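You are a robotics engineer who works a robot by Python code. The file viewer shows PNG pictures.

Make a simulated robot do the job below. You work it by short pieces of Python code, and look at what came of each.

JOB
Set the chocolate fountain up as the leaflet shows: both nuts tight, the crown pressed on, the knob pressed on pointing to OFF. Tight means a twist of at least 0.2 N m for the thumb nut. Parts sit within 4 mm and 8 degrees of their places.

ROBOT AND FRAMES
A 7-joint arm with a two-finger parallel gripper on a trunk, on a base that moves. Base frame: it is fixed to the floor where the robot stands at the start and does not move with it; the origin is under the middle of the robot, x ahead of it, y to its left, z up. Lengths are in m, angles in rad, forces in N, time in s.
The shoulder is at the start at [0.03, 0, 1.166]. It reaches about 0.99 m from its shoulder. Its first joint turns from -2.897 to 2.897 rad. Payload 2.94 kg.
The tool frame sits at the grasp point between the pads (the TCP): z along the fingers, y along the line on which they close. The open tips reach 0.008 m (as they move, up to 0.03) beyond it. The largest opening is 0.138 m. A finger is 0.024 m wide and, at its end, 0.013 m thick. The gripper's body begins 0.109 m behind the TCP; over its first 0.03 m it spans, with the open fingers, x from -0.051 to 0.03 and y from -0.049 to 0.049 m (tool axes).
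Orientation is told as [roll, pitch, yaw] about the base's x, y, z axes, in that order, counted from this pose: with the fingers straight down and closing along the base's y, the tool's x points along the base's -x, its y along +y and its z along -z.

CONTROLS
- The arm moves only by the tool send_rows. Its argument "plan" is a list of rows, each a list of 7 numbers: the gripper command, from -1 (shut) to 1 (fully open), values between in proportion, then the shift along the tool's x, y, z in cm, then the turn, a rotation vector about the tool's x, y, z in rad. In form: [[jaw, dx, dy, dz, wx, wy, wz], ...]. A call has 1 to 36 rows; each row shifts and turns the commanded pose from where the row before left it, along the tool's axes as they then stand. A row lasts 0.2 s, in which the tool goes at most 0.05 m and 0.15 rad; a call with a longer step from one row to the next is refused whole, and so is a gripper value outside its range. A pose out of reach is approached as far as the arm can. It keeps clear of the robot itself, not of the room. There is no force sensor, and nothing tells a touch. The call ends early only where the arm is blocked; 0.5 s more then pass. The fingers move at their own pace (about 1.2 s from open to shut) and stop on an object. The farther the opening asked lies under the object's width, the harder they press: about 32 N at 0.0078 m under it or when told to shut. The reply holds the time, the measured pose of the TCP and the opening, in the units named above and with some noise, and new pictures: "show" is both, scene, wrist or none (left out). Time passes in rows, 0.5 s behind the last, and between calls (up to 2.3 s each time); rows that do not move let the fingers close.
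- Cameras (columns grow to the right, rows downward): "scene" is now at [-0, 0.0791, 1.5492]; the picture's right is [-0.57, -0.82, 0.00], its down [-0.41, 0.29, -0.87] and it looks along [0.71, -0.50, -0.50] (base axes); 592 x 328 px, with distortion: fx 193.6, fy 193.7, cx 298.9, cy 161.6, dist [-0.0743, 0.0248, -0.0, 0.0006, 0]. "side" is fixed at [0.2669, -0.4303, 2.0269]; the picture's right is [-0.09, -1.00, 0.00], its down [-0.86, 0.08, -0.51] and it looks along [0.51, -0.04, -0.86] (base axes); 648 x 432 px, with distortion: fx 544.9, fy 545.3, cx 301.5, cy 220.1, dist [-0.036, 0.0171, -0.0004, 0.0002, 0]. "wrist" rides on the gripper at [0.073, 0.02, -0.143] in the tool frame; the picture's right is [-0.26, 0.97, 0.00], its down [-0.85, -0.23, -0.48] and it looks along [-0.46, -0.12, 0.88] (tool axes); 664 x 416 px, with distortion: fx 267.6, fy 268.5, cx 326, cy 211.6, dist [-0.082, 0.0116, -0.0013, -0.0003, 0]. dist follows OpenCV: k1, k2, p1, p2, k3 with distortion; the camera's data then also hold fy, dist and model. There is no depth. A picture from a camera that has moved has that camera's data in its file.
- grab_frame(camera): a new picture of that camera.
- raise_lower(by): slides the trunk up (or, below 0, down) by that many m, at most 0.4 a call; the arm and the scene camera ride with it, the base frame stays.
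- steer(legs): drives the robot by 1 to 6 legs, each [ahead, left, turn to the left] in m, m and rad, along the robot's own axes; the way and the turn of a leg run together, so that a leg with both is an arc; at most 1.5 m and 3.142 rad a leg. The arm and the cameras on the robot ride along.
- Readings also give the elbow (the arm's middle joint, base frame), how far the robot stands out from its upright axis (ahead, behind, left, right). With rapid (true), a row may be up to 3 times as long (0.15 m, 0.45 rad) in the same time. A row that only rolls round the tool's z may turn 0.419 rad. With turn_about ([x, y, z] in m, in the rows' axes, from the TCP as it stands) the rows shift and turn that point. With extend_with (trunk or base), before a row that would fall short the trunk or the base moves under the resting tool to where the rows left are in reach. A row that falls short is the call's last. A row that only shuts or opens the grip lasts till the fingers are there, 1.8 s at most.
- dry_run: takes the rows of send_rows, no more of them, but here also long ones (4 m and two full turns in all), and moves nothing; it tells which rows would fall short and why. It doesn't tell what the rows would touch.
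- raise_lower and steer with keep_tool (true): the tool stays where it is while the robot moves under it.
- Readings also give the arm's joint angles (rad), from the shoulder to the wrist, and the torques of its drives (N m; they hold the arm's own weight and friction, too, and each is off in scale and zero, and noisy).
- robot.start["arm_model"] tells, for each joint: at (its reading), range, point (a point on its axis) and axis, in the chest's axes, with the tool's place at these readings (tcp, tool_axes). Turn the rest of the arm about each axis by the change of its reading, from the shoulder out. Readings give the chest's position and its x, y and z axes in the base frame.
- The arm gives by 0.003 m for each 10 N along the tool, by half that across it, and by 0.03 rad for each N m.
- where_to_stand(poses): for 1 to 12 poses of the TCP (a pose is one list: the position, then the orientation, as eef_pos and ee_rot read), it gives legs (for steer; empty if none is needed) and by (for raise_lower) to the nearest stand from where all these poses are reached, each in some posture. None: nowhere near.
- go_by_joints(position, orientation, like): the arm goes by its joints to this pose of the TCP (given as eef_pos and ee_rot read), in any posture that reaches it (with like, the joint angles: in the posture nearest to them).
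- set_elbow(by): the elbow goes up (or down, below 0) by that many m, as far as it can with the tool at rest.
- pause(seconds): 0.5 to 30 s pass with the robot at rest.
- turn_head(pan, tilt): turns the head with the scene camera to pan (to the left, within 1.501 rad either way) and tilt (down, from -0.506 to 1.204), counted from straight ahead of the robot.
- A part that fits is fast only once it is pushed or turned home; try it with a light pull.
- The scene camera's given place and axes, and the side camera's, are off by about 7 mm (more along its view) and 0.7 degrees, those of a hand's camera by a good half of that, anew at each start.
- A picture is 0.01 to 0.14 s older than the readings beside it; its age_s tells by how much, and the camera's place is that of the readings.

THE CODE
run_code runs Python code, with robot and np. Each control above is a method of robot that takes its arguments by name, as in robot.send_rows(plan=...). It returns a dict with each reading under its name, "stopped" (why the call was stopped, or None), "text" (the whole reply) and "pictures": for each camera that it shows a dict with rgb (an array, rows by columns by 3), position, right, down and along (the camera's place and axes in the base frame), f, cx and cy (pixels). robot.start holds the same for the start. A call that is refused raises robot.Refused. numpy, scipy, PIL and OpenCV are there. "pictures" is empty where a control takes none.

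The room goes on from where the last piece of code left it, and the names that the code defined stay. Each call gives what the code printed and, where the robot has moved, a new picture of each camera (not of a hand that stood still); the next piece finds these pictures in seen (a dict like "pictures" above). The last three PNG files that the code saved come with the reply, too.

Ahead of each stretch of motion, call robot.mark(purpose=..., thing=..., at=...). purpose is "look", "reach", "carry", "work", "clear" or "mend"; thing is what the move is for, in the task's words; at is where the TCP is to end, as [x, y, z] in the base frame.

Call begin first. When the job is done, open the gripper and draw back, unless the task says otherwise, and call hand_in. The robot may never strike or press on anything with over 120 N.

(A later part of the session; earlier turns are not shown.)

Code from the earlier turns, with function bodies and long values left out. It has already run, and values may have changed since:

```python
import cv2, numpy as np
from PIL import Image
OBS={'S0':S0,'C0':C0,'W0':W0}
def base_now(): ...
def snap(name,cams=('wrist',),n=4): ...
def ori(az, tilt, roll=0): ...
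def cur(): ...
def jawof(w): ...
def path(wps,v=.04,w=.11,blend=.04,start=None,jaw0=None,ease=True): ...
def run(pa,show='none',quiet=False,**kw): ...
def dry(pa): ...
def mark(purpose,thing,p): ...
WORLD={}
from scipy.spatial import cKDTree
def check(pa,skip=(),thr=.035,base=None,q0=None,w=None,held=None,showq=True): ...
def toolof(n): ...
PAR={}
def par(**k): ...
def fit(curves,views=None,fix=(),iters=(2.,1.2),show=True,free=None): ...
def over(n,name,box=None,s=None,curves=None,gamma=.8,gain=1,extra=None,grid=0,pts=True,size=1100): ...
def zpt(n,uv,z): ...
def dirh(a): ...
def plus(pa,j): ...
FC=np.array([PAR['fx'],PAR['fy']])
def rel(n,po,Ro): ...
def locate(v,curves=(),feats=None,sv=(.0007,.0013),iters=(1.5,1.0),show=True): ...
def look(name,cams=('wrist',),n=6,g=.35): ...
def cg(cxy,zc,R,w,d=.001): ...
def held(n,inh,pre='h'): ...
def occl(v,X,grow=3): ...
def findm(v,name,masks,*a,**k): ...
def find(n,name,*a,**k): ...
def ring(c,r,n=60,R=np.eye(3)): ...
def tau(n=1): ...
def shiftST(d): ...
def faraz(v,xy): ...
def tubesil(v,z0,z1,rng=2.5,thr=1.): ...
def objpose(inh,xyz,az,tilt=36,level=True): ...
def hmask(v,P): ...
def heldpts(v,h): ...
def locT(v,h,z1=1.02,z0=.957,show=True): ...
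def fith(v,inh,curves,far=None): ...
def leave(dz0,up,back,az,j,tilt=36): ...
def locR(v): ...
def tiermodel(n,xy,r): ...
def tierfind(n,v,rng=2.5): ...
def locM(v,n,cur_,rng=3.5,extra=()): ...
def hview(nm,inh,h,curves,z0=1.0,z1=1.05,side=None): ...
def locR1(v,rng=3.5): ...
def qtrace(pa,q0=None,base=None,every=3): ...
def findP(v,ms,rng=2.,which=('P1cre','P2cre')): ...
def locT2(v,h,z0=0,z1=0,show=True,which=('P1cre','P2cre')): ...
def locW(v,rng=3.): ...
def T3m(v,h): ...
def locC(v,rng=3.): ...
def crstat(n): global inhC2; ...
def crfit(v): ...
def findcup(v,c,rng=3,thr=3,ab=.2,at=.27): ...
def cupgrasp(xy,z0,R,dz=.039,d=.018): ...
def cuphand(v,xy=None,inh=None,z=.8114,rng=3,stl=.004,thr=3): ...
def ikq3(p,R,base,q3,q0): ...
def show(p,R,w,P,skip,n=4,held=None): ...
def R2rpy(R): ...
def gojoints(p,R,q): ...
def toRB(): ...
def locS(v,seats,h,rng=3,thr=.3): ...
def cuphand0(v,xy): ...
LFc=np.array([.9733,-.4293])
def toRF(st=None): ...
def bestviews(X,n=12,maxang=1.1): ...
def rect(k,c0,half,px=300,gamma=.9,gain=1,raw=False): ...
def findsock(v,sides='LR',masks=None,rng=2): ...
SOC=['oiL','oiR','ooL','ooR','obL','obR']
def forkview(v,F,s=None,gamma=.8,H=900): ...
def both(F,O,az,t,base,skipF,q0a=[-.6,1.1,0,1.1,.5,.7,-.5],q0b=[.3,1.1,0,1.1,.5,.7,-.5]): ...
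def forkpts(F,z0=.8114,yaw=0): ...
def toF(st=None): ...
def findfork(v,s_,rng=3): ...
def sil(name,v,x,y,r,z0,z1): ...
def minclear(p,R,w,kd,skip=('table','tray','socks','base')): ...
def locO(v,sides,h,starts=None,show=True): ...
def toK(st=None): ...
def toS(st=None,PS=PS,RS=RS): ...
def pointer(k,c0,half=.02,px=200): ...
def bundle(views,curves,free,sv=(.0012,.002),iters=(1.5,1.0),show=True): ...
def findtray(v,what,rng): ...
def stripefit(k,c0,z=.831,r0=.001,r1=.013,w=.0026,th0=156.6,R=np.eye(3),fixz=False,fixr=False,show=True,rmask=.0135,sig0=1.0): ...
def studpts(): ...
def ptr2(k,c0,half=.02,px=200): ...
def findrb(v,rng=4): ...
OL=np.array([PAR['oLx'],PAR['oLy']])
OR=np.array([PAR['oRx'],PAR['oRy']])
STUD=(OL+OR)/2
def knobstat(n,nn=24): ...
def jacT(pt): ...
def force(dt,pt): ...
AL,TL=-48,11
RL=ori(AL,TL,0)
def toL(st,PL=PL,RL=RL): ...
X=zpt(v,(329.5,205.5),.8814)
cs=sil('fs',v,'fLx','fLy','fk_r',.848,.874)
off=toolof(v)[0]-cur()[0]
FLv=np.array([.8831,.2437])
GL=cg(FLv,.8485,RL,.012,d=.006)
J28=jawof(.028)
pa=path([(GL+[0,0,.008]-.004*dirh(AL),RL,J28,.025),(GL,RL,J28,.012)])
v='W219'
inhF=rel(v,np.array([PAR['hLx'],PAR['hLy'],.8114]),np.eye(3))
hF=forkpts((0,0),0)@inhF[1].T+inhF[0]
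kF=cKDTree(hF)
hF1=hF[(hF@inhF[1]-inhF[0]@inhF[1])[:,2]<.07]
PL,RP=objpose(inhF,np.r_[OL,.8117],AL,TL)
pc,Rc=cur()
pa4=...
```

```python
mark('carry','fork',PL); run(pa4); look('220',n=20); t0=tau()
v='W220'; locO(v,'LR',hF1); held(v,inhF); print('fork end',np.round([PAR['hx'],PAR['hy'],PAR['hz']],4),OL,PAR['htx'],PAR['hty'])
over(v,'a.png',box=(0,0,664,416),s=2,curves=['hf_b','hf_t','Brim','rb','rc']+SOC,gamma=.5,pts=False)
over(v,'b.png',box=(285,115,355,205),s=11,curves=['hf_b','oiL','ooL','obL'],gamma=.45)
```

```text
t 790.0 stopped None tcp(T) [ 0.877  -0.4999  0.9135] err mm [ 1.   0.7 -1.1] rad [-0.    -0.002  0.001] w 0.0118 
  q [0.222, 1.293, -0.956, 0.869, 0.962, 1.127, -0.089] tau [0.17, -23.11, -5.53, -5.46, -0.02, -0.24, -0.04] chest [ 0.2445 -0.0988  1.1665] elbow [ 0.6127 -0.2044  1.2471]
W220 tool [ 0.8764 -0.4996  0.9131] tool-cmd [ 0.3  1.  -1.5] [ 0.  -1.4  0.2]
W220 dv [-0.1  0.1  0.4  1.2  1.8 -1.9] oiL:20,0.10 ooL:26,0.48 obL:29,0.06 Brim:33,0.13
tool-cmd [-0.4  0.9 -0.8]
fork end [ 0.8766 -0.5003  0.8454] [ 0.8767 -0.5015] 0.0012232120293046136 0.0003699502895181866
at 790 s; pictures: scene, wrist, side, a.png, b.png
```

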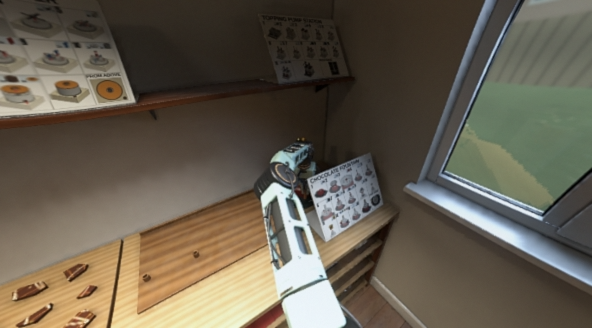

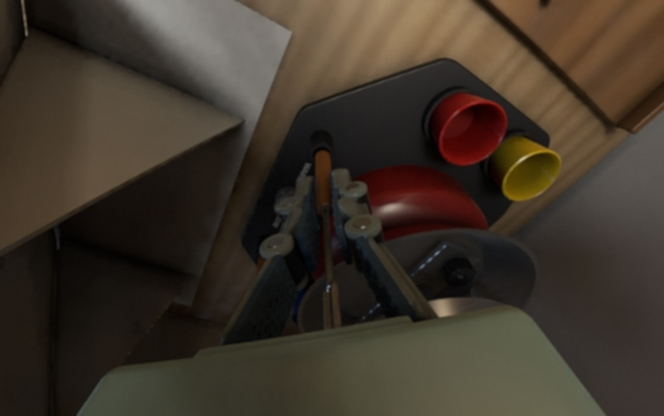

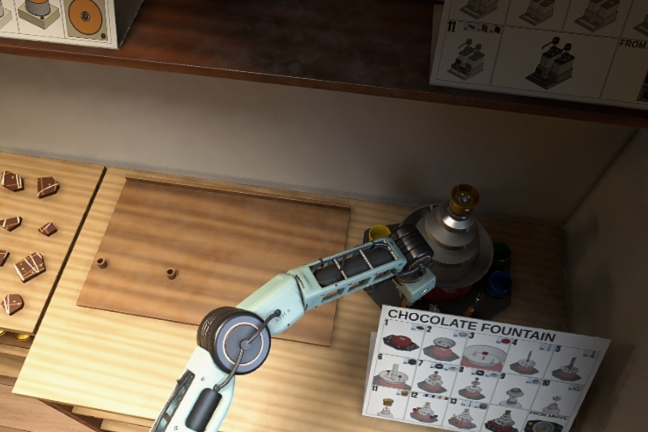

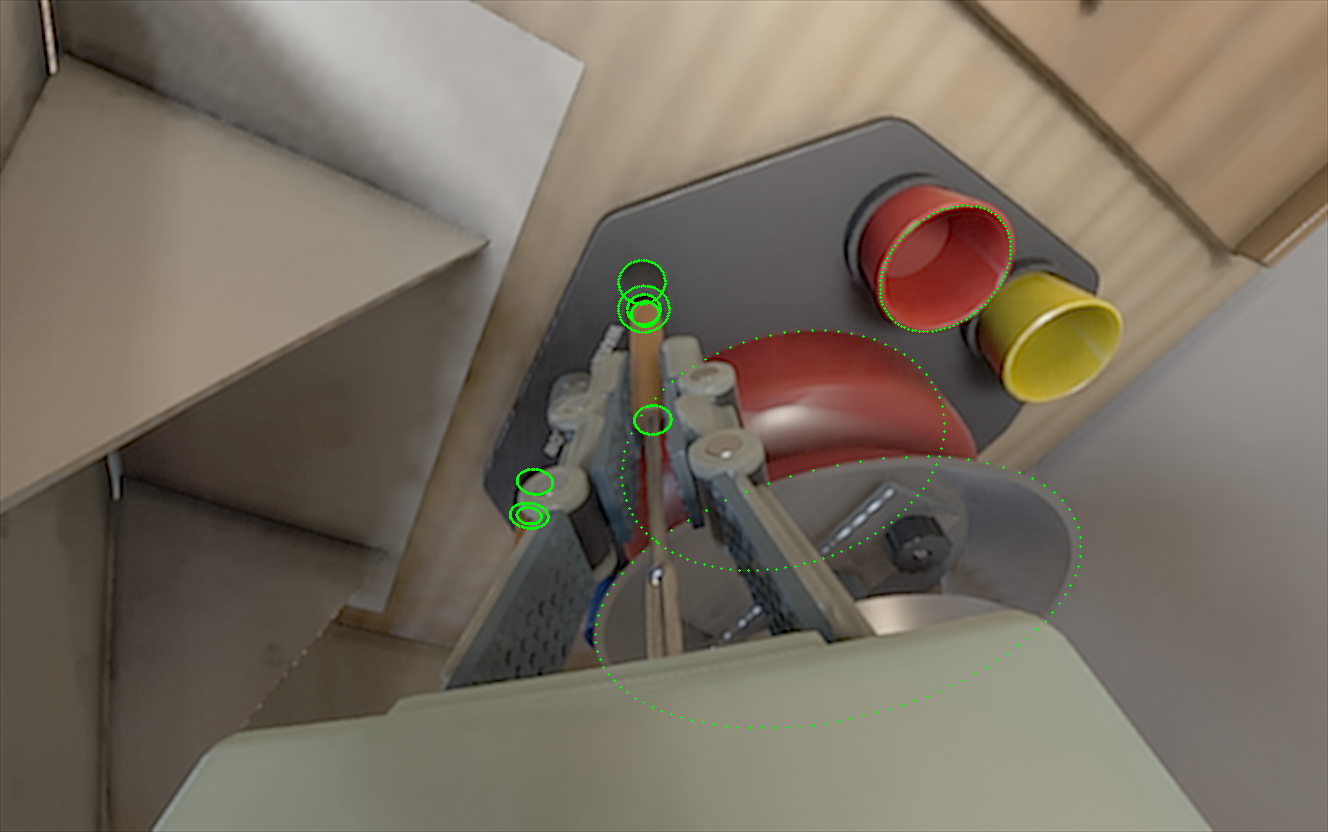

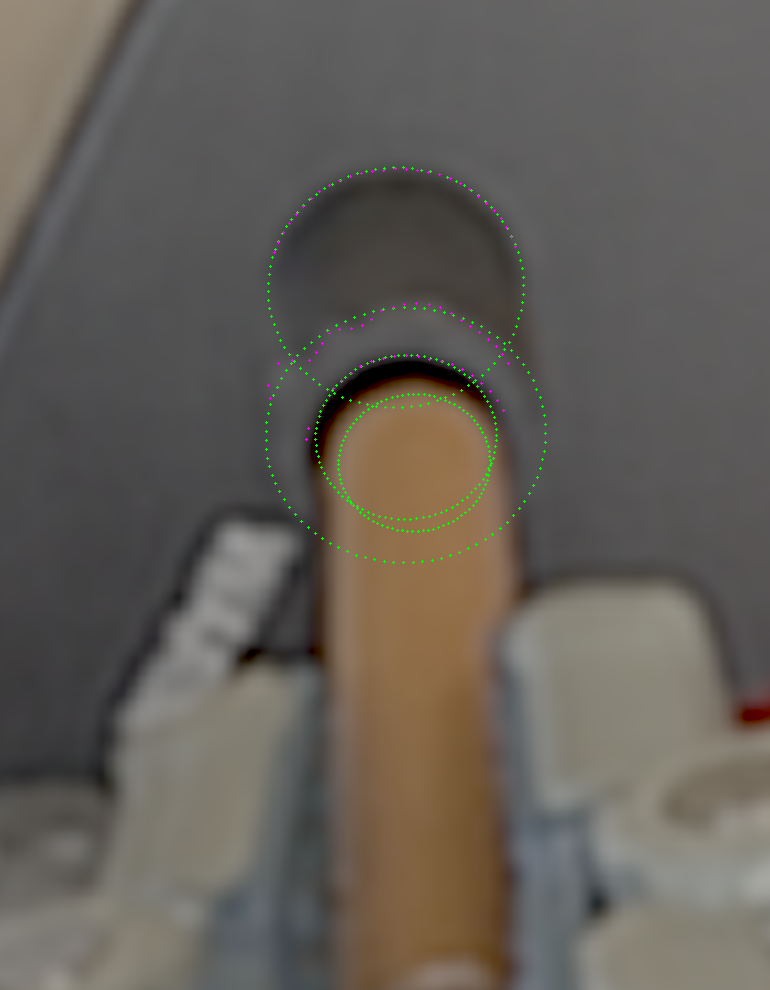

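```python
pc,Rc=cur(); d=np.array([.0003,-.0015,0])
pa=path([(pc+d+[0,0,-.0025],Rc,-1,.003),(pc+d+[0,0,-.013],Rc,-1,.004)])
run(pa); look('221',n=12,g=0); F=force(tau()-t0,np.r_[OL,.835])
def locL(v):
    locO(v,'L',hF1,show=False); mk=[occl(v,heldpts(v,hF1),2)]
    a=faraz(v,FC); findm(v,'rb',mk+[occl(v,WORLD['cLF'],3)],2,arc=(a+.33,a+.67),thr=1.,step=1.5); a=faraz(v,LFc); find(v,'rc',2,thr=3,step=1.5,arc=(a-.3,a+.3))
    locate(v,SOC+['Brim','rb','rc'],sv=(.0015,.002),iters=(1.2,))
    held(v,inhF); print('fork end',np.round([PAR['hx'],PAR['hy'],PAR['hz']],4),OL,'tool-cmd',((toolof(v)[0]-cur()[0])*1e3).round(1))
    over(v,'b.png',box=(285,125,355,225),s=9,curves=['hf_b','hf_t','oiL','ooL','obL'],gamma=.45,pts=False)
locL('W221')
```

```text
t 791.5 stopped None tcp(T) [ 0.8772 -0.5011  0.8995] err mm [ 0.7  0.7 -1.6] rad [-0.    -0.001  0.   ] w 0.0118 
  q [0.222, 1.321, -0.974, 0.86, 0.993, 1.122, -0.094] tau [0.65, -23.33, -5.24, -4.98, 0.07, -0.35, -0.12] chest [ 0.2452 -0.0989  1.1663] elbow [ 0.6132 -0.2041  1.2314]
W221 tool [ 0.8775 -0.5017  0.8991] tool-cmd [ 0.9  0.1 -2. ] [-0.   0.4  1.4]
force on the hand [-0.   0.3  0.2] +- [0.3 0.3 0.5] res [ 0.31 -0.33  0.37  0.42  0.14 -0.03 -0.08]
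tool-cmd [ 1.   0.8 -1.7]
W221 dv [-0.1  0.6  0.7  1.9  1.1 -1.1] oiL:7,0.54 ooL:27,0.31 obL:30,0.46 Brim:30,0.12 rb:65,0.11 rc:75,0.30
fork end [ 0.8778 -0.5018  0.8317] [ 0.8767 -0.5015] tool-cmd [ 0.6  0.8 -1.5]
at 792 s; pictures: scene, wrist, side, b.png
```

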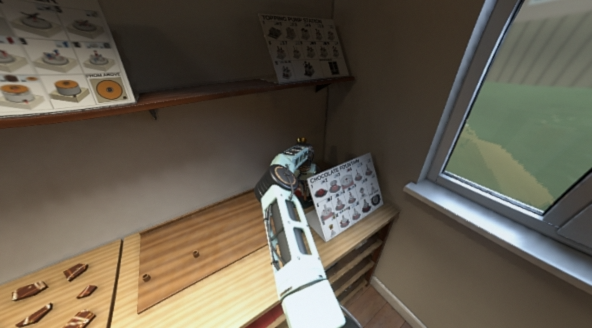

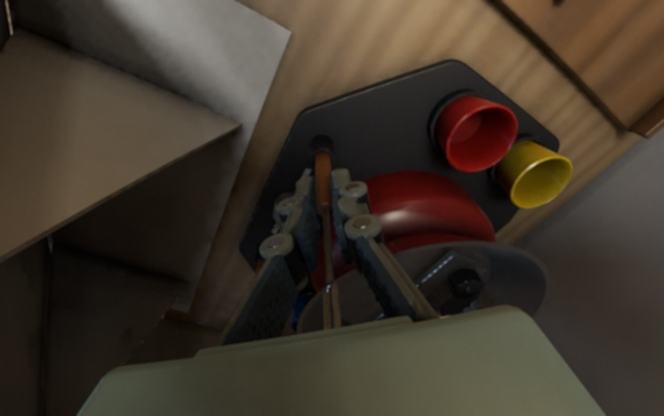

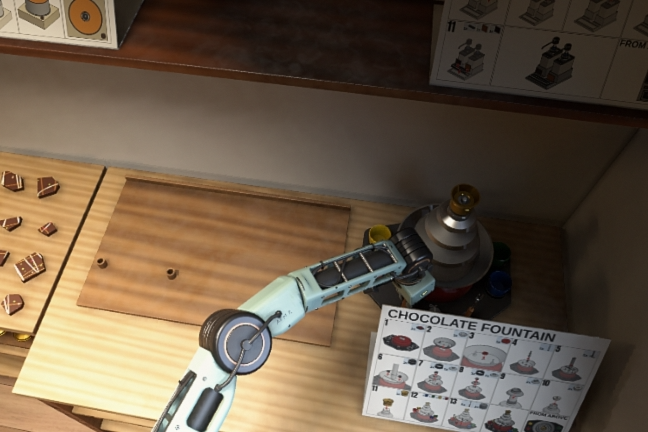

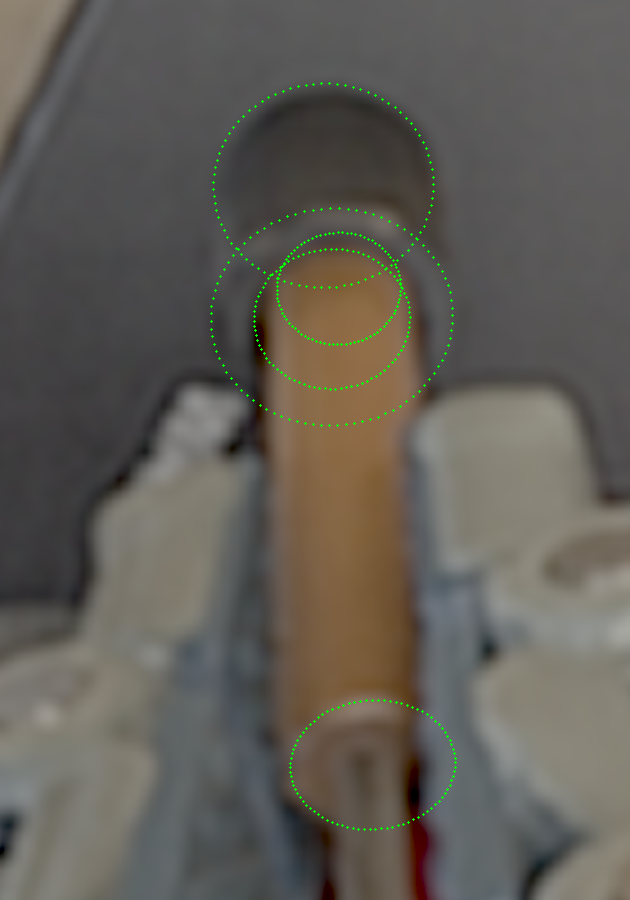

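```python
pc,Rc=cur(); d=np.array([-.0007,.0001,0])
pa=path([(pc+d+[0,0,-.014],Rc,-1,.007),(pc+d+[0,0,-.0212],Rc,-1,.004)])
run(pa); look('222',n=12,g=0); F=force(tau()-t0,np.r_[OL,.82]); locL('W222')
```

```text
t 792.9 stopped None tcp(T) [ 0.8774 -0.5016  0.8781] err mm [ 1.5  0.1 -1.8] rad [0.001 0.001 0.002] w 0.0118 
  q [0.229, 1.351, -0.955, 0.857, 0.998, 1.091, -0.096] tau [0.45, -23.69, -5.21, -4.94, 0.05, -0.26, -0.06] chest [ 0.2451 -0.0989  1.1663] elbow [ 0.6145 -0.2059  1.2224]
W222 tool [ 0.8773 -0.501   0.8786] tool-cmd [ 1.5  0.7 -1.3] [-0.4  1.4  1.2]
force on the hand [ 0.2 -0.1 -0.4] +- [0.3 0.3 0.5] res [ 0.22 -0.38  0.43  0.52  0.11 -0.05 -0.02]
tool-cmd [ 0.6  0.9 -0.8]
W222 dv [-0.6  0.   0.6  0.9  0.6 -1.1] ooL:7,0.16 obL:32,0.27 Brim:28,0.07 rb:67,0.11 rc:84,0.37
fork end [ 0.8771 -0.5018  0.8112] [ 0.8767 -0.5015] tool-cmd [ 0.7  0.8 -0.8]
at 793 s; pictures: scene, wrist, side, b.png
```

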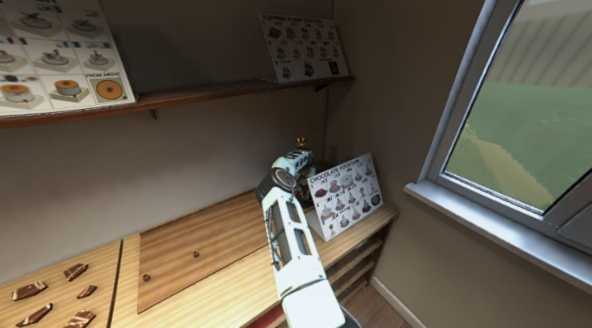

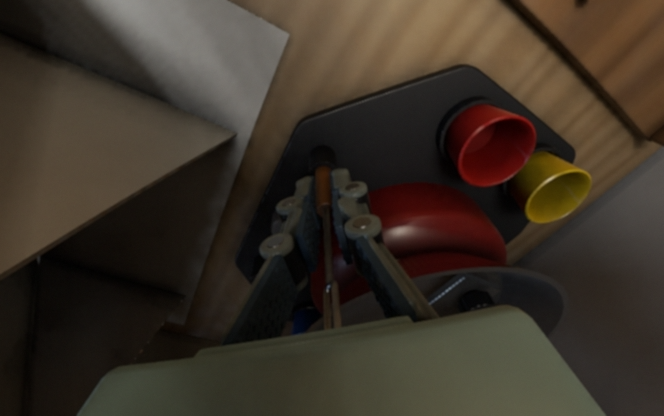

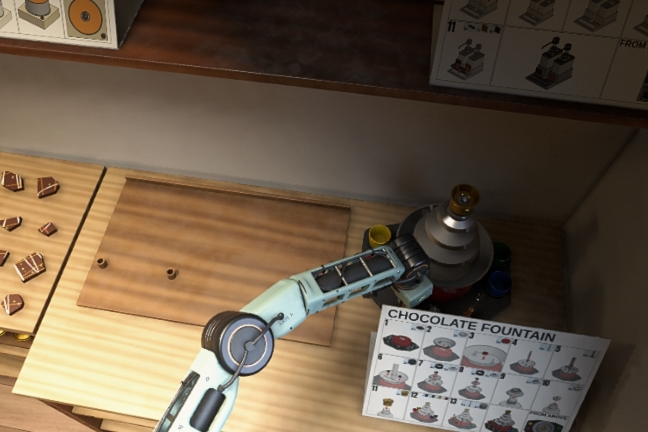

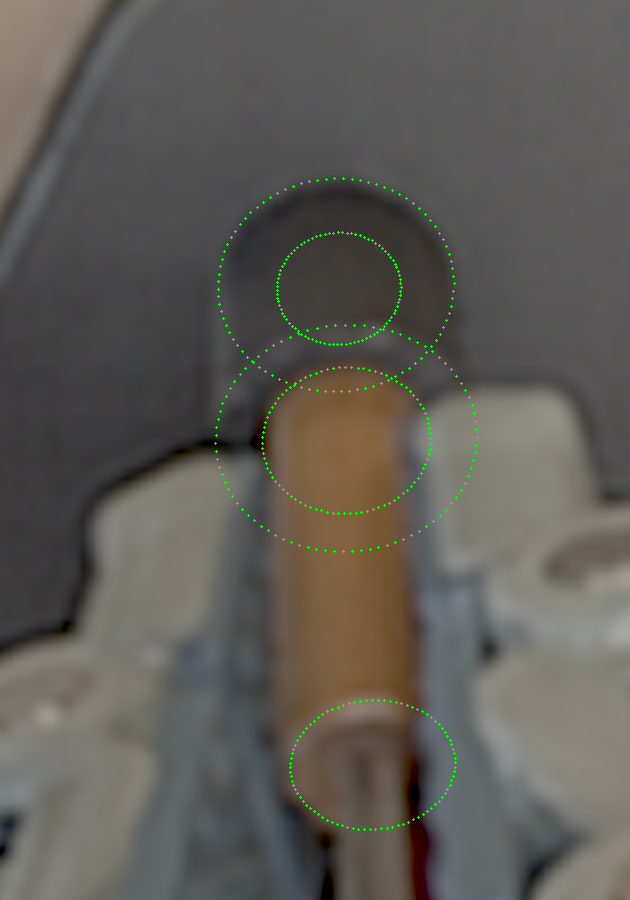

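```python
WORLD['forkL']=forkpts(OL,.8117); pc,Rc=cur(); pc=pc+[0,0,-.001]; J28=jawof(.028)
ptrue=toolof('W222')[0]-cur()[0]
def retreat(az1,b1,z1,az2,b2,z2,s2):
    n=lambda az:np.array([-np.sin(np.radians(az)),np.cos(np.radians(az)),0])
    return [(pc+[0,0,z1]-b1*dirh(az1),ori(az1,TL,0),J28,.012),(pc+[0,0,z2]-b2*dirh(az2)+s2*n(az2),ori(az2,TL+2,0),J28,.022),(pc+[0.0,.11,.10],ori(-60,18,0),J28,.04)]
c_,h_=base_now()
for args in [(-48,.01,.01,-48,.032,.02,0),(-56,.01,.01,-66,.035,.02,0),(-60,.01,.005,-72,.04,.012,0),(-56,.012,.005,-60,.04,.012,0),(-62,.012,.003,-75,.045,.01,0)]:
    pa=path(retreat(*args),start=(pc,Rc),jaw0=J28,v=.04); print(args,end=' '); check(pa,thr=.03,skip=('table','tray','base','socks'))
```

```text
(-48, 0.01, 0.01, -48, 0.032, 0.02, 0) rows 8 ik err 0.0001 reach 0.671 q [-0.2   1.11 -1.12  1.31  0.95  0.99  0.14] {'leaflet': (-1, 'body', 3), 'forkL': (8, 'tip', 0)}
(-56, 0.01, 0.01, -66, 0.035, 0.02, 0) rows 8 ik err 0.0002 reach 0.672 q [-0.2   1.11 -1.12  1.31  0.94  0.99  0.15] {'forkL': (8, 'tip', 0), 'leaflet': (10, 'body', 3), 'bowl': (30, 'k2', 0)}
(-60, 0.01, 0.005, -72, 0.04, 0.012, 0) rows 9 ik err 0.0000 reach 0.672 q [-0.2   1.11 -1.12  1.31  0.94  0.99  0.15] {'forkL': (8, 'tip', 0), 'leaflet': (20, 'body', 4), 'bowl': (29, 'k2', 0)}
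(-56, 0.012, 0.005, -60, 0.04, 0.012, 0) rows 8 ik err 0.0001 reach 0.671 q [-0.2   1.11 -1.12  1.31  0.95  0.99  0.14] {'leaflet': (5, 'body', 3), 'forkL': (8, 'tip', 0), 'bowl': (30, 'k2', 0)}
(-62, 0.012, 0.003, -75, 0.045, 0.01, 0) rows 10 ik err 0.0002 reach 0.672 q [-0.2   1.11 -1.12  1.31  0.94  0.99  0.15] {'forkL': (8, 'tip', 0), 'leaflet': (23, 'body', 4), 'bowl': (29, 'k2', 0)}
at 793 s; pictures: none, as the robot has not moved
```

```python
a_=[(pc,Rc,-1),(pc,Rc,J28)]
w_=retreat(-62,.012,.003,-75,.045,.01,0)[:2]+[(pc+[0.0,.11,.09],ori(-64,18,0),jawof(.06),.04),(np.array([.87,-.36,1.04]),ori(-62,22,0),1.)]
pa=a_+path(w_,start=(pc,Rc),jaw0=J28,v=.04)
check(pa,thr=.05,skip=('table','tray','base','socks'))
for i in range(1,len(pa)): print(i,(pa[i][0]-pc).round(3),round((pa[i][2]+1)/2*.138,3),show(pa[i][0],pa[i][1],(pa[i][2]+1)/2*.138,None,('table','tray','socks','base'),3))
```

```text
rows 14 ik err 0.0002 reach 0.673 q [-0.36  1.03 -1.23  1.4   0.88  1.    0.23] {'forkL': (-6, 'tip', 0), 'leaflet': (23, 'wrist', 0), 'bowl': (28, 'k2', 1), 'knob': (34, 'tip', 1)}
1 [0. 0. 0.] 0.028 7:forkL/tip 22:leaflet/wrist 28:bowl/k2
2 [-0.001  0.001  0.   ] 0.028 7:forkL/tip 22:leaflet/wrist 28:bowl/k2
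3 [-0.002  0.004  0.001] 0.028 8:forkL/tip 23:leaflet/wrist 29:bowl/k2
4 [-0.004  0.007  0.002] 0.028 8:forkL/tip 23:leaflet/body 31:bowl/k2
5 [-0.006  0.014  0.004] 0.028 8:forkL/tip 23:leaflet/body 34:bowl/k1
6 [-0.009  0.026  0.006] 0.028 11:forkL/tip 22:leaflet/body 40:bowl/k1
7 [-0.01   0.043  0.015] 0.037 24:forkL/tip 25:leaflet/body 47:bowl/k1
8 [-0.008  0.064  0.034] 0.049 32:leaflet/body 40:forkL/tip 51:cLF/tip
9 [-0.004  0.087  0.063] 0.06 43:leaflet/body 60:forkL/tip 70:cLF/tip
10 [-0.002  0.109  0.093] 0.098 42:leaflet/link 75:forkL/tip 99:bowl/tip
11 [-0.003  0.126  0.126] 0.135 28:leaflet/link 102:forkL/tip 142:bowl/tip
12 [-0.005  0.137  0.151] 0.138 30:leaflet/k1 124:forkL/tip 138:shelf/wrist
13 [-0.006  0.142  0.161] 0.138 33:leaflet/k1 132:forkL/tip 134:shelf/wrist
at 793 s; pictures: none, as the robot has not moved
```

```python
w_=retreat(-62,.012,.003,-75,.045,.01,0)[:2]+[(pc+[0.002,.10,.08],ori(-66,16,0),jawof(.05),.04),(np.array([.882,-.385,1.02]),ori(-64,18,0),jawof(.075))]
pa=a_+path(w_,start=(pc,Rc),jaw0=J28,v=.04)
check(pa,thr=.05,skip=('table','tray','base','socks'))
mark('clear','fork',pa[-1][0]); run(pa); snap('223',('wrist','side','scene'),20)
v='W223'; locO(v,'LR',None)
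a=faraz(v,FC); findm(v,'rb',[occl(v,WORLD['cLF'],3),occl(v,WORLD['bowl'],3)],2,arc=(a+.33,a+.67),thr=1.,step=1.5); a=faraz(v,LFc); find(v,'rc',2,thr=3,step=1.5,arc=(a-.3,a+.3)); locate(v,SOC+['Brim','rb','rc'],sv=(.0015,.002),iters=(1.2,))
ex=[np.array([np.r_[O,z] for z in np.arange(.84,.963,.01)]) for O in (OL,OR)]+[ring(np.r_[STUD,.8302],.015)]
over(v,'a.png',box=(180,60,560,340),s=3.6,curves=['Brim','oiL','oiR'],extra=ex,gamma=.55,pts=False)
print(pointer(v,np.r_[STUD,.8315])); im=stripefit(v,np.r_[STUD,.8117],th0=0.)
Image.fromarray(rect(v,np.r_[STUD,.8312],.03,px=500,gamma=.6)).save('b.png')
```

```text
rows 13 ik err 0.0002 reach 0.673 q [-0.21  1.09 -1.17  1.24  0.9   1.09  0.27] {'forkL': (-6, 'tip', 0), 'leaflet': (23, 'wrist', 0), 'bowl': (28, 'k2', 1), 'knob': (34, 'tip', 1)}
t 796.2 stopped None tcp(T) [ 0.8829 -0.3868  1.0189] err mm [ 0.9 -1.8 -1.1] rad [-0.    -0.003 -0.   ] w 0.0744 
  q [-0.213, 1.096, -1.176, 1.239, 0.904, 1.089, 0.269] tau [0.91, -19.37, -7.14, -5.16, -0.16, -0.45, -0.03] chest [ 0.2451 -0.0989  1.1667] elbow [ 0.5997 -0.0577  1.3169]
W223 dv [0.6 0.  1.2 1.6 0.4 0.3] oiL:8,0.77 oiR:10,0.64 ooL:11,0.39 ooR:12,0.11 obL:17,0.26 obR:9,0.20 Brim:55,0.17
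tool-cmd [0.7 0.4 0.2]
W223 dv [ 0.5 -0.2  0.2  0.2  1.   1.4] oiL:8,0.80 oiR:7,0.68 ooL:11,0.27 ooR:11,0.09 obL:17,0.38 obR:9,0.27 Brim:55,0.29 rb:44,0.08 rc:29,0.55
(np.float64(-76.87624062597583), np.float64(-17.15975830111264), np.float64(0.0043778862689688594))
W223 th -30.1(13.3) z 0.8306 r0 0.0022 r1 0.0062 sig 1.08 lat 0.0003 cost 156.1 n 136
at 796 s; pictures: scene, wrist, side, a.png, b.png
```

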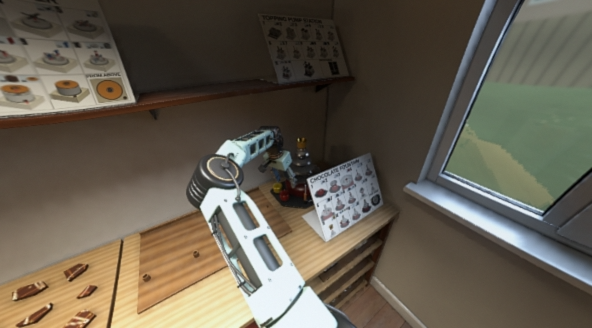

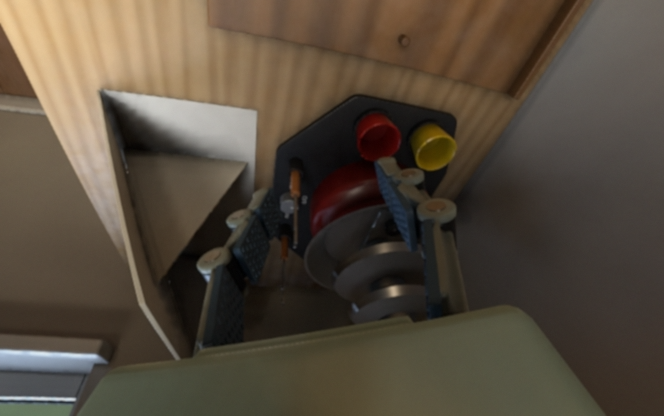

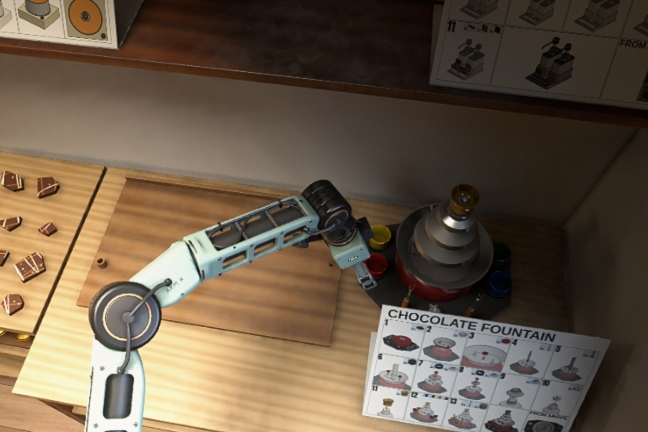

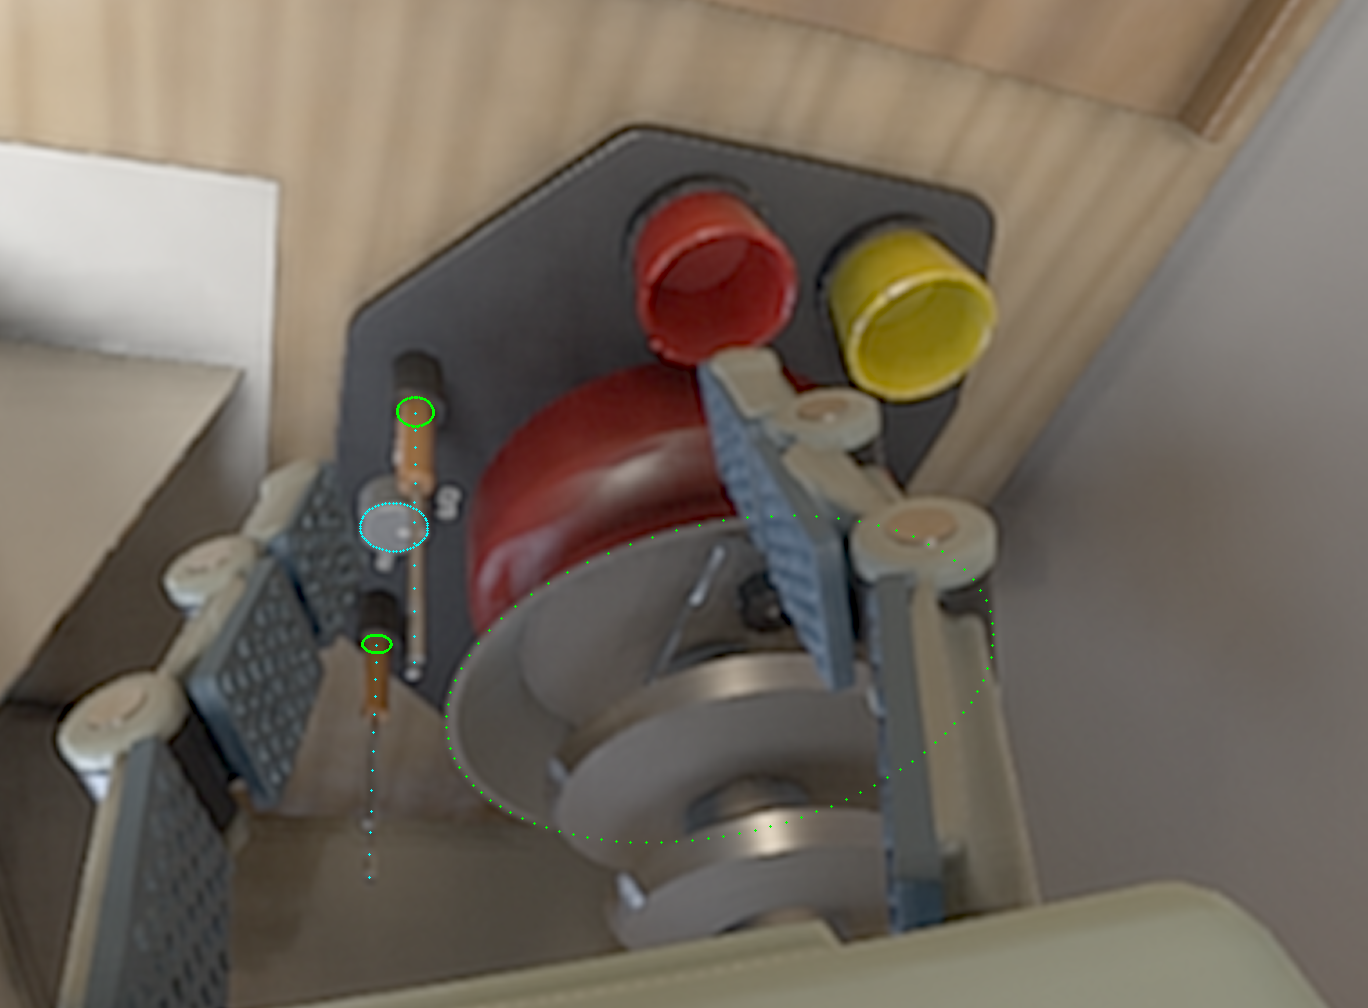

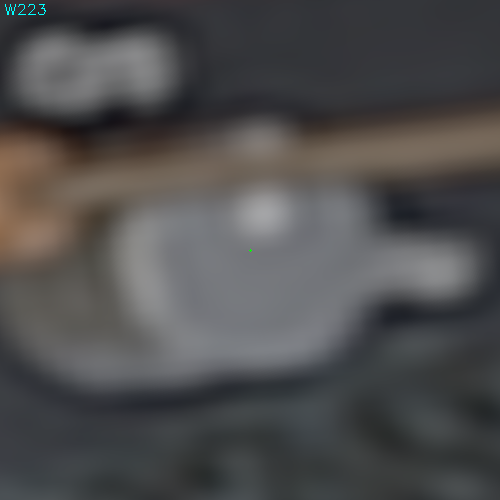

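```python
print(cur())
pa=path([(np.array([.87,-.30,1.06]),ori(-58,22,0),jawof(.09)),(np.array([.78,-.2,1.12]),ori(-45,28,0),1.)])
print(len(pa)); print(check(pa))
```

```text
(array([ 0.882, -0.385,  1.02 ]), array([[-0.4169,  0.8988,  0.1355],
       [ 0.8548,  0.4384, -0.2777],
       [-0.309 , -0.    , -0.9511]]))
8
rows 8 ik err 0.0000 reach 0.611 q [-1.09  0.73 -1.55  1.94  0.72  0.8   0.09] {}
[-1.0897  0.7258 -1.5504  1.9407  0.7195  0.7967  0.0913]
at 796 s; pictures: none, as the robot has not moved
```

```python
mark('clear','fountain',pa[-1][0]); r=run(pa)
snap('224',('wrist','side','scene'),6)
from PIL import Image
for k in ('W224','S224','C224'):
    im=Image.fromarray(np.clip(OBS[k]['rgb'],0,255).astype(np.uint8)); im.resize((im.width*2,im.height*2),Image.LANCZOS).save(k+'.png')
```

```text
t 798.2 stopped None tcp(T) [ 0.7796 -0.1989  1.1184] err mm [-0.4  1.1 -1.6] rad [-0.001 -0.004  0.   ] w 0.1381 
  q [-1.091, 0.74, -1.557, 1.946, 0.745, 0.798, 0.073] tau [0.97, -9.05, -6.12, -6.79, -0.13, -0.78, -0.04] chest [ 0.2453 -0.0987  1.1667] elbow [0.4161 0.1008 1.43  ]
at 798 s; pictures: scene, wrist, side, W224.png, S224.png, C224.png
```

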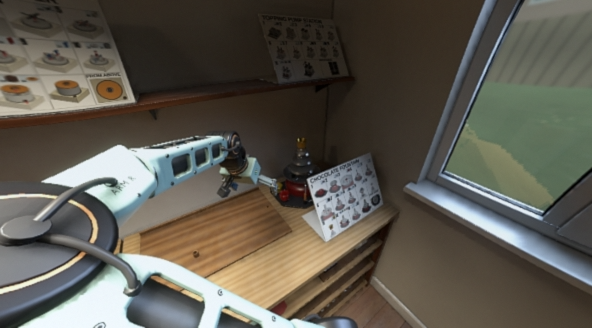

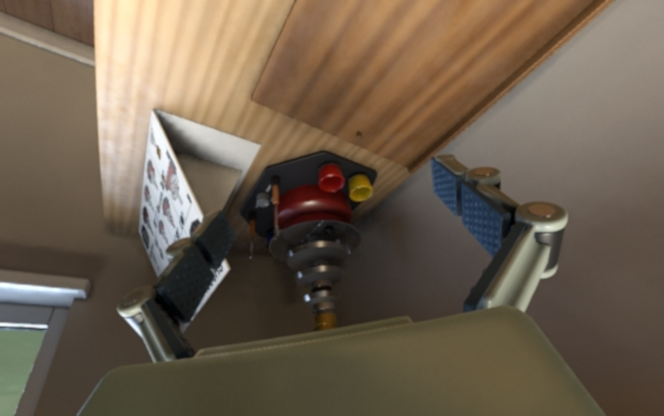

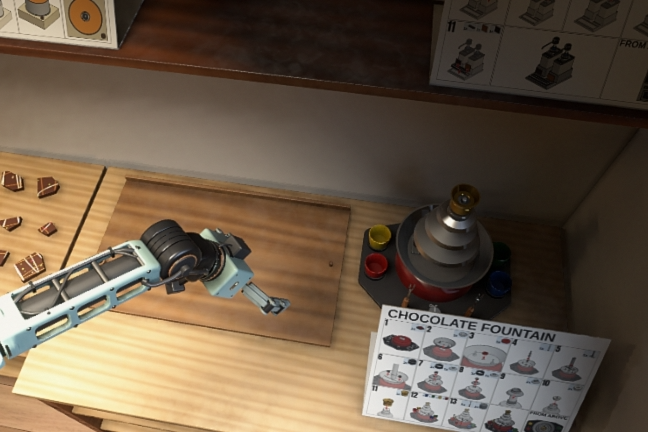

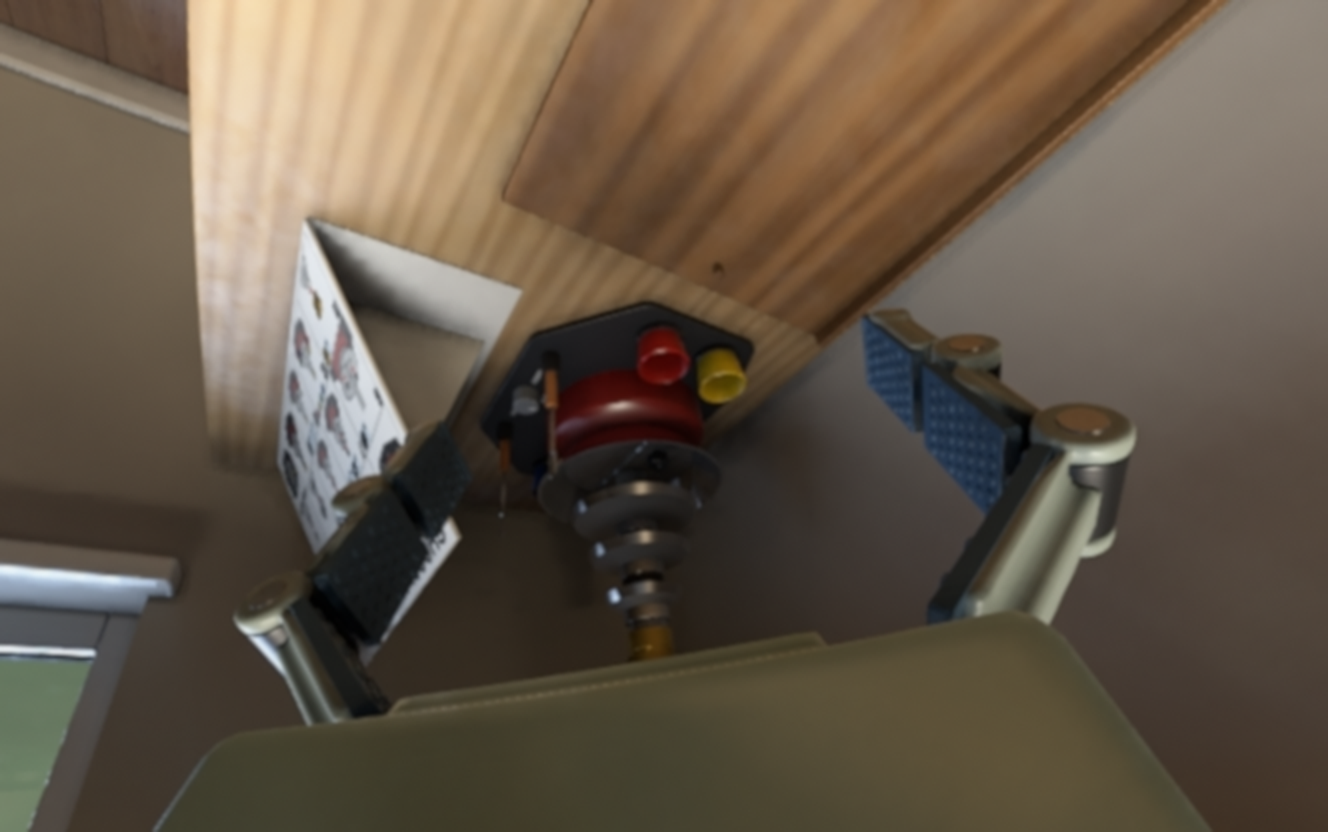

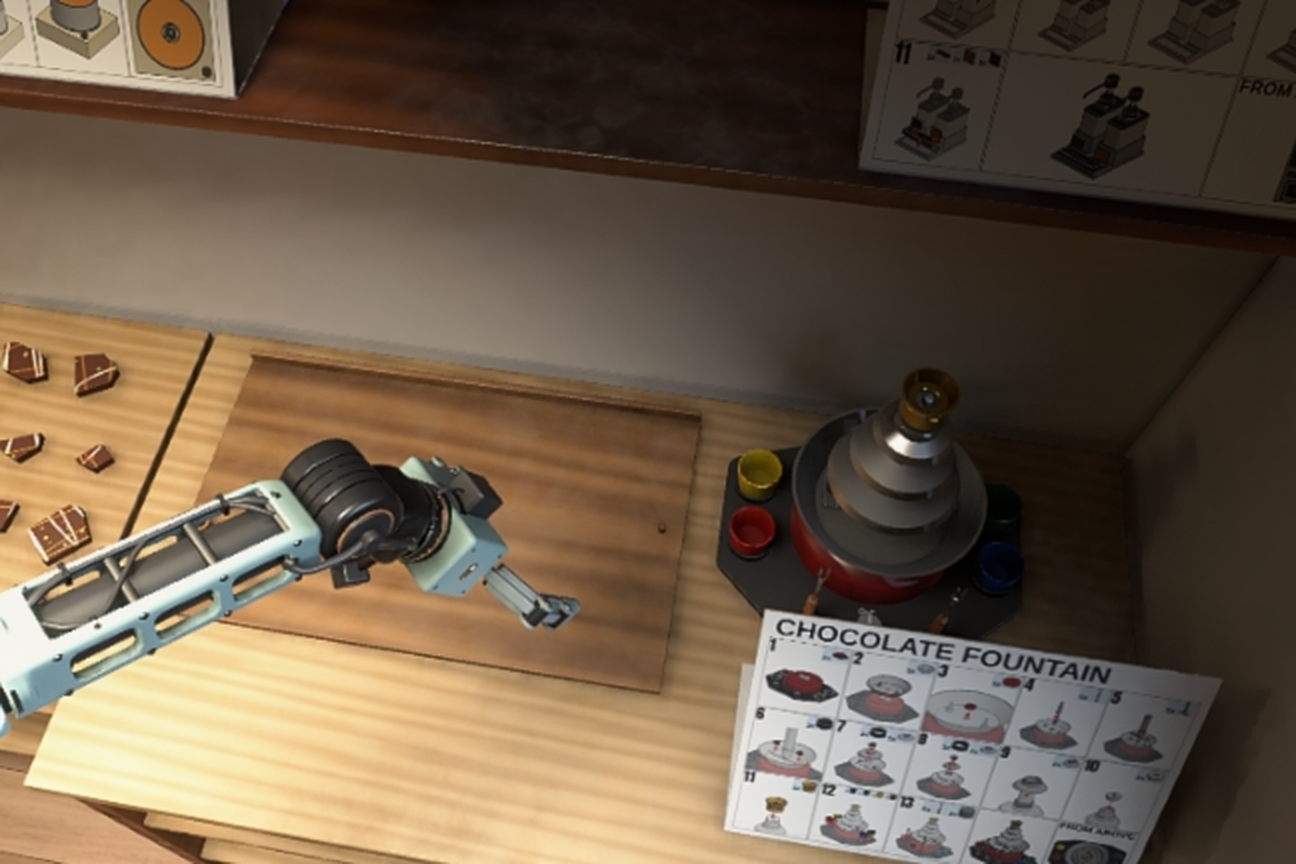

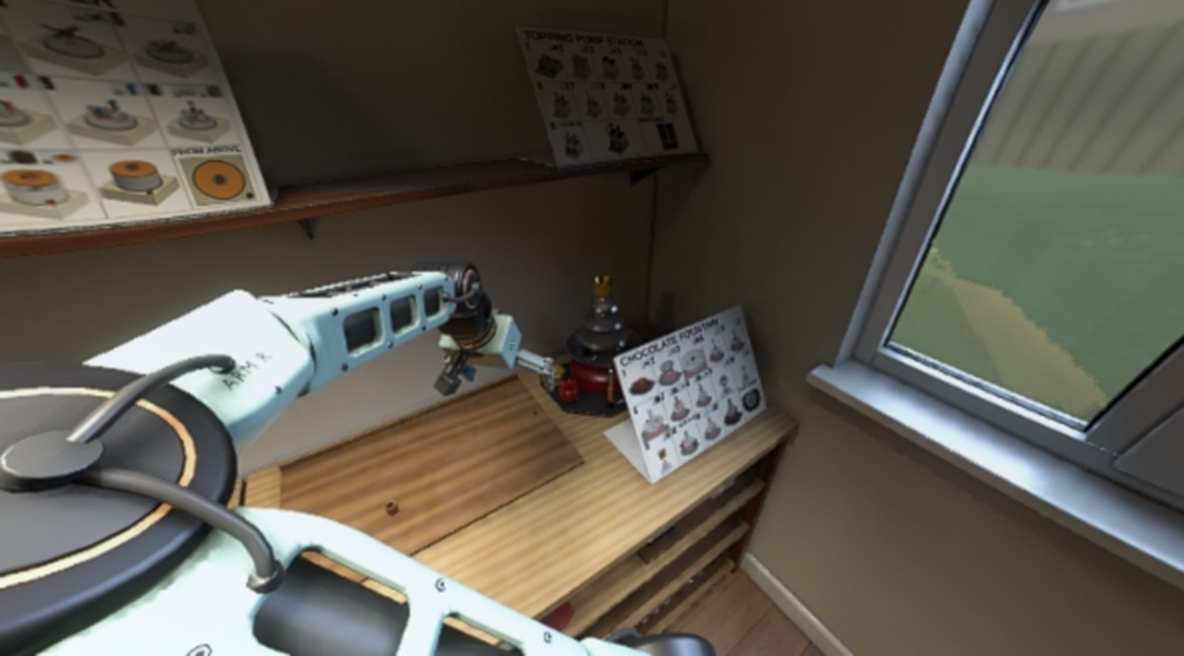

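```python
snap('225',('wrist','side','scene'),12)
def cz(k,x0,y0,x1,y1,s,g=.7):
    a=np.clip(OBS[k]['rgb'],0,255).astype(float)[y0:y1,x0:x1]/255
    return Image.fromarray((a**g*255).astype(np.uint8)).resize(((x1-x0)*s,(y1-y0)*s),Image.BICUBIC)
ims=[cz('C225',176,234,216,274,10),cz('S225',311,244,351,284,10),cz('W225',339,114,379,154,10)]
W=Image.new('RGB',(1200,400))
for i,im in enumerate(ims): W.paste(im,(400*i,0))
W.save('left.png')
cz('S225',345,170,525,330,6,.6).save('fin_side.png')
cz('W225',225,140,395,340,5,.55).rotate(180).save('fin_wrist.png')
print([k for k in OBS][:20])
```

```text
['S0', 'C0', 'W0', 'W1', 'C1', 'W2', 'S2', 'W3', 'W4', 'S4', 'W5', 'S5', 'C5', 'W6', 'S6', 'W7', 'W7b', 'W8', 'S8', 'W9']
at 798 s; pictures: left.png, fin_side.png, fin_wrist.png
```

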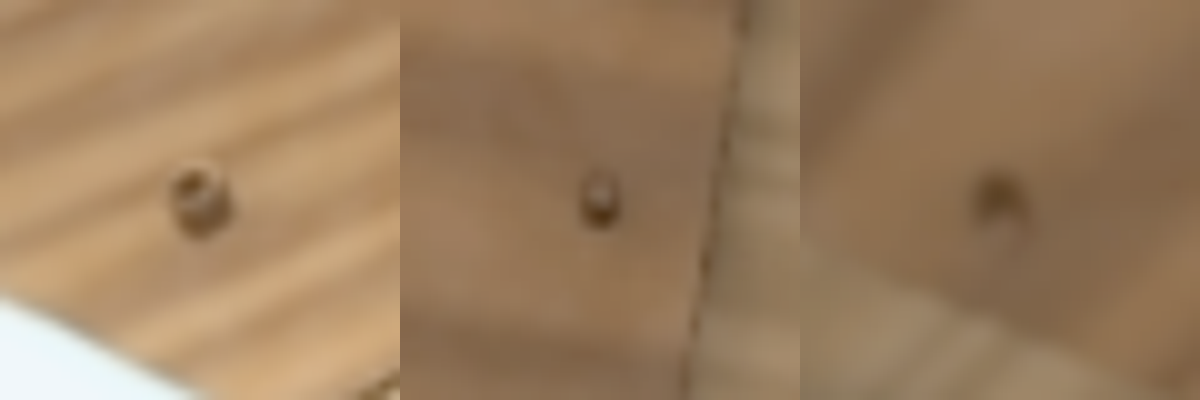

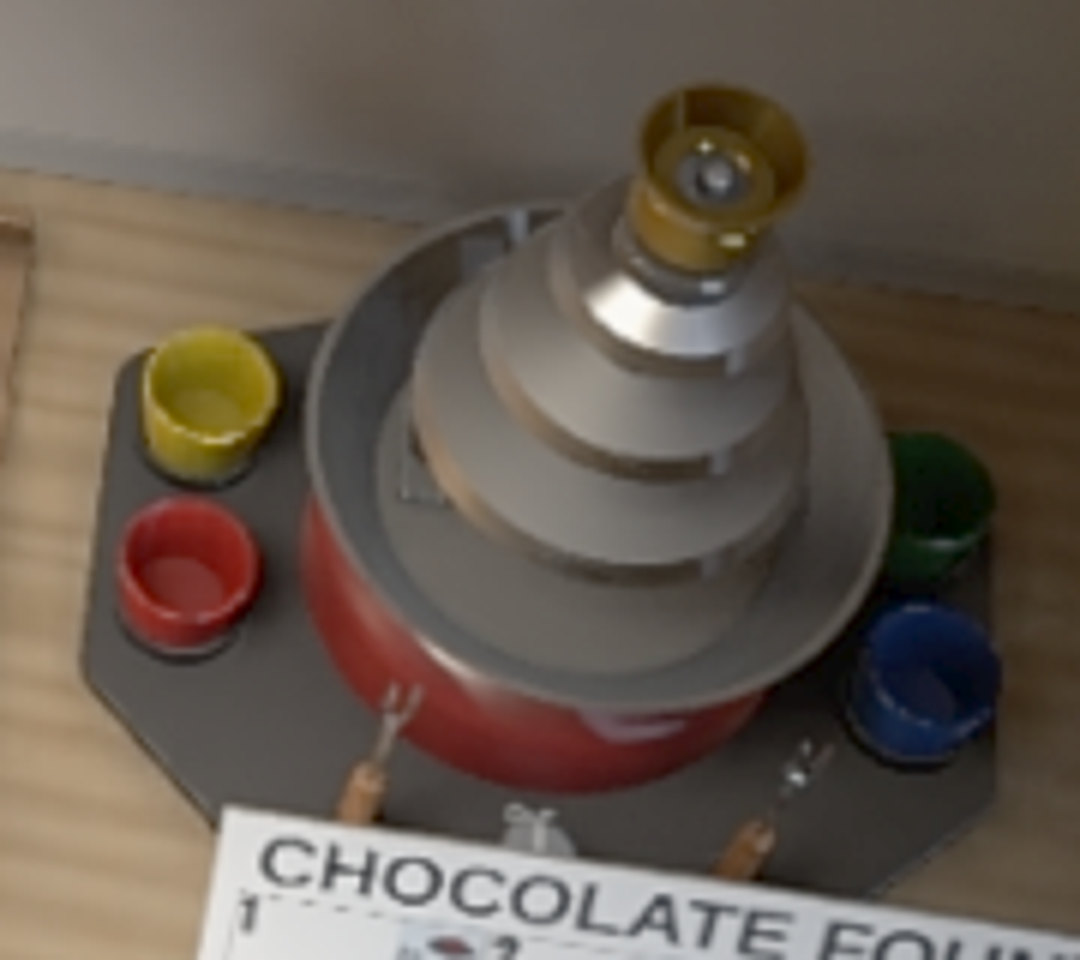

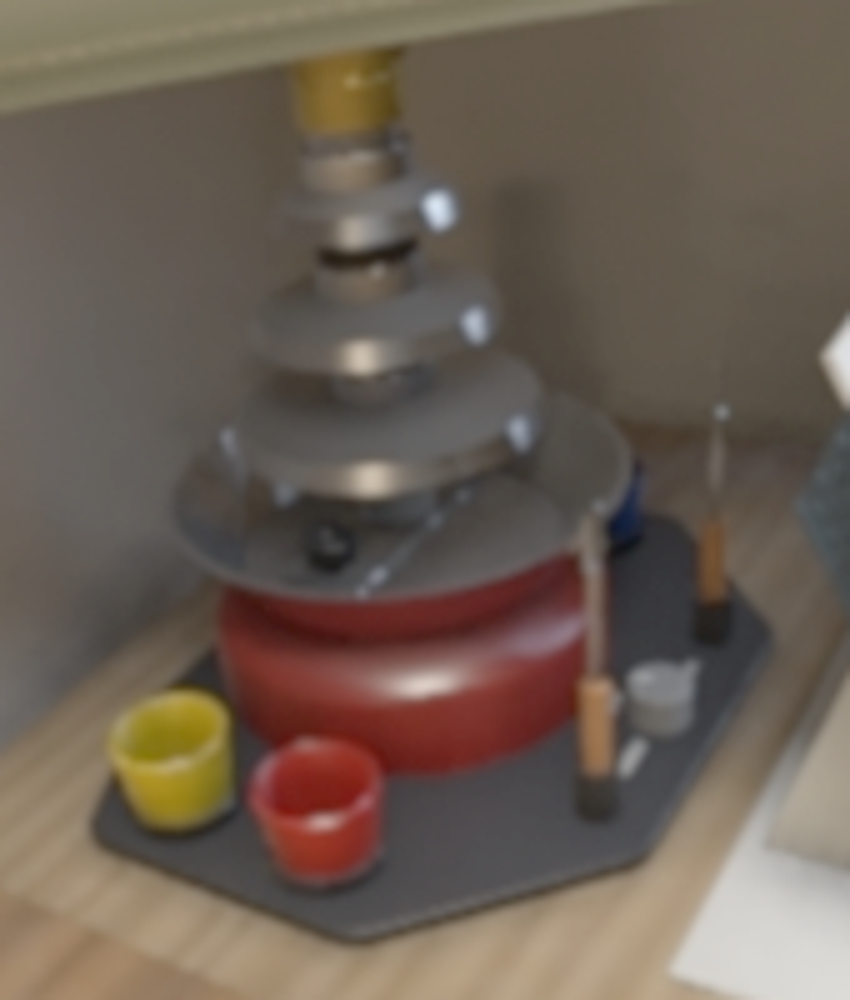

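Request:
hand_in()

```text
Handed in.
```

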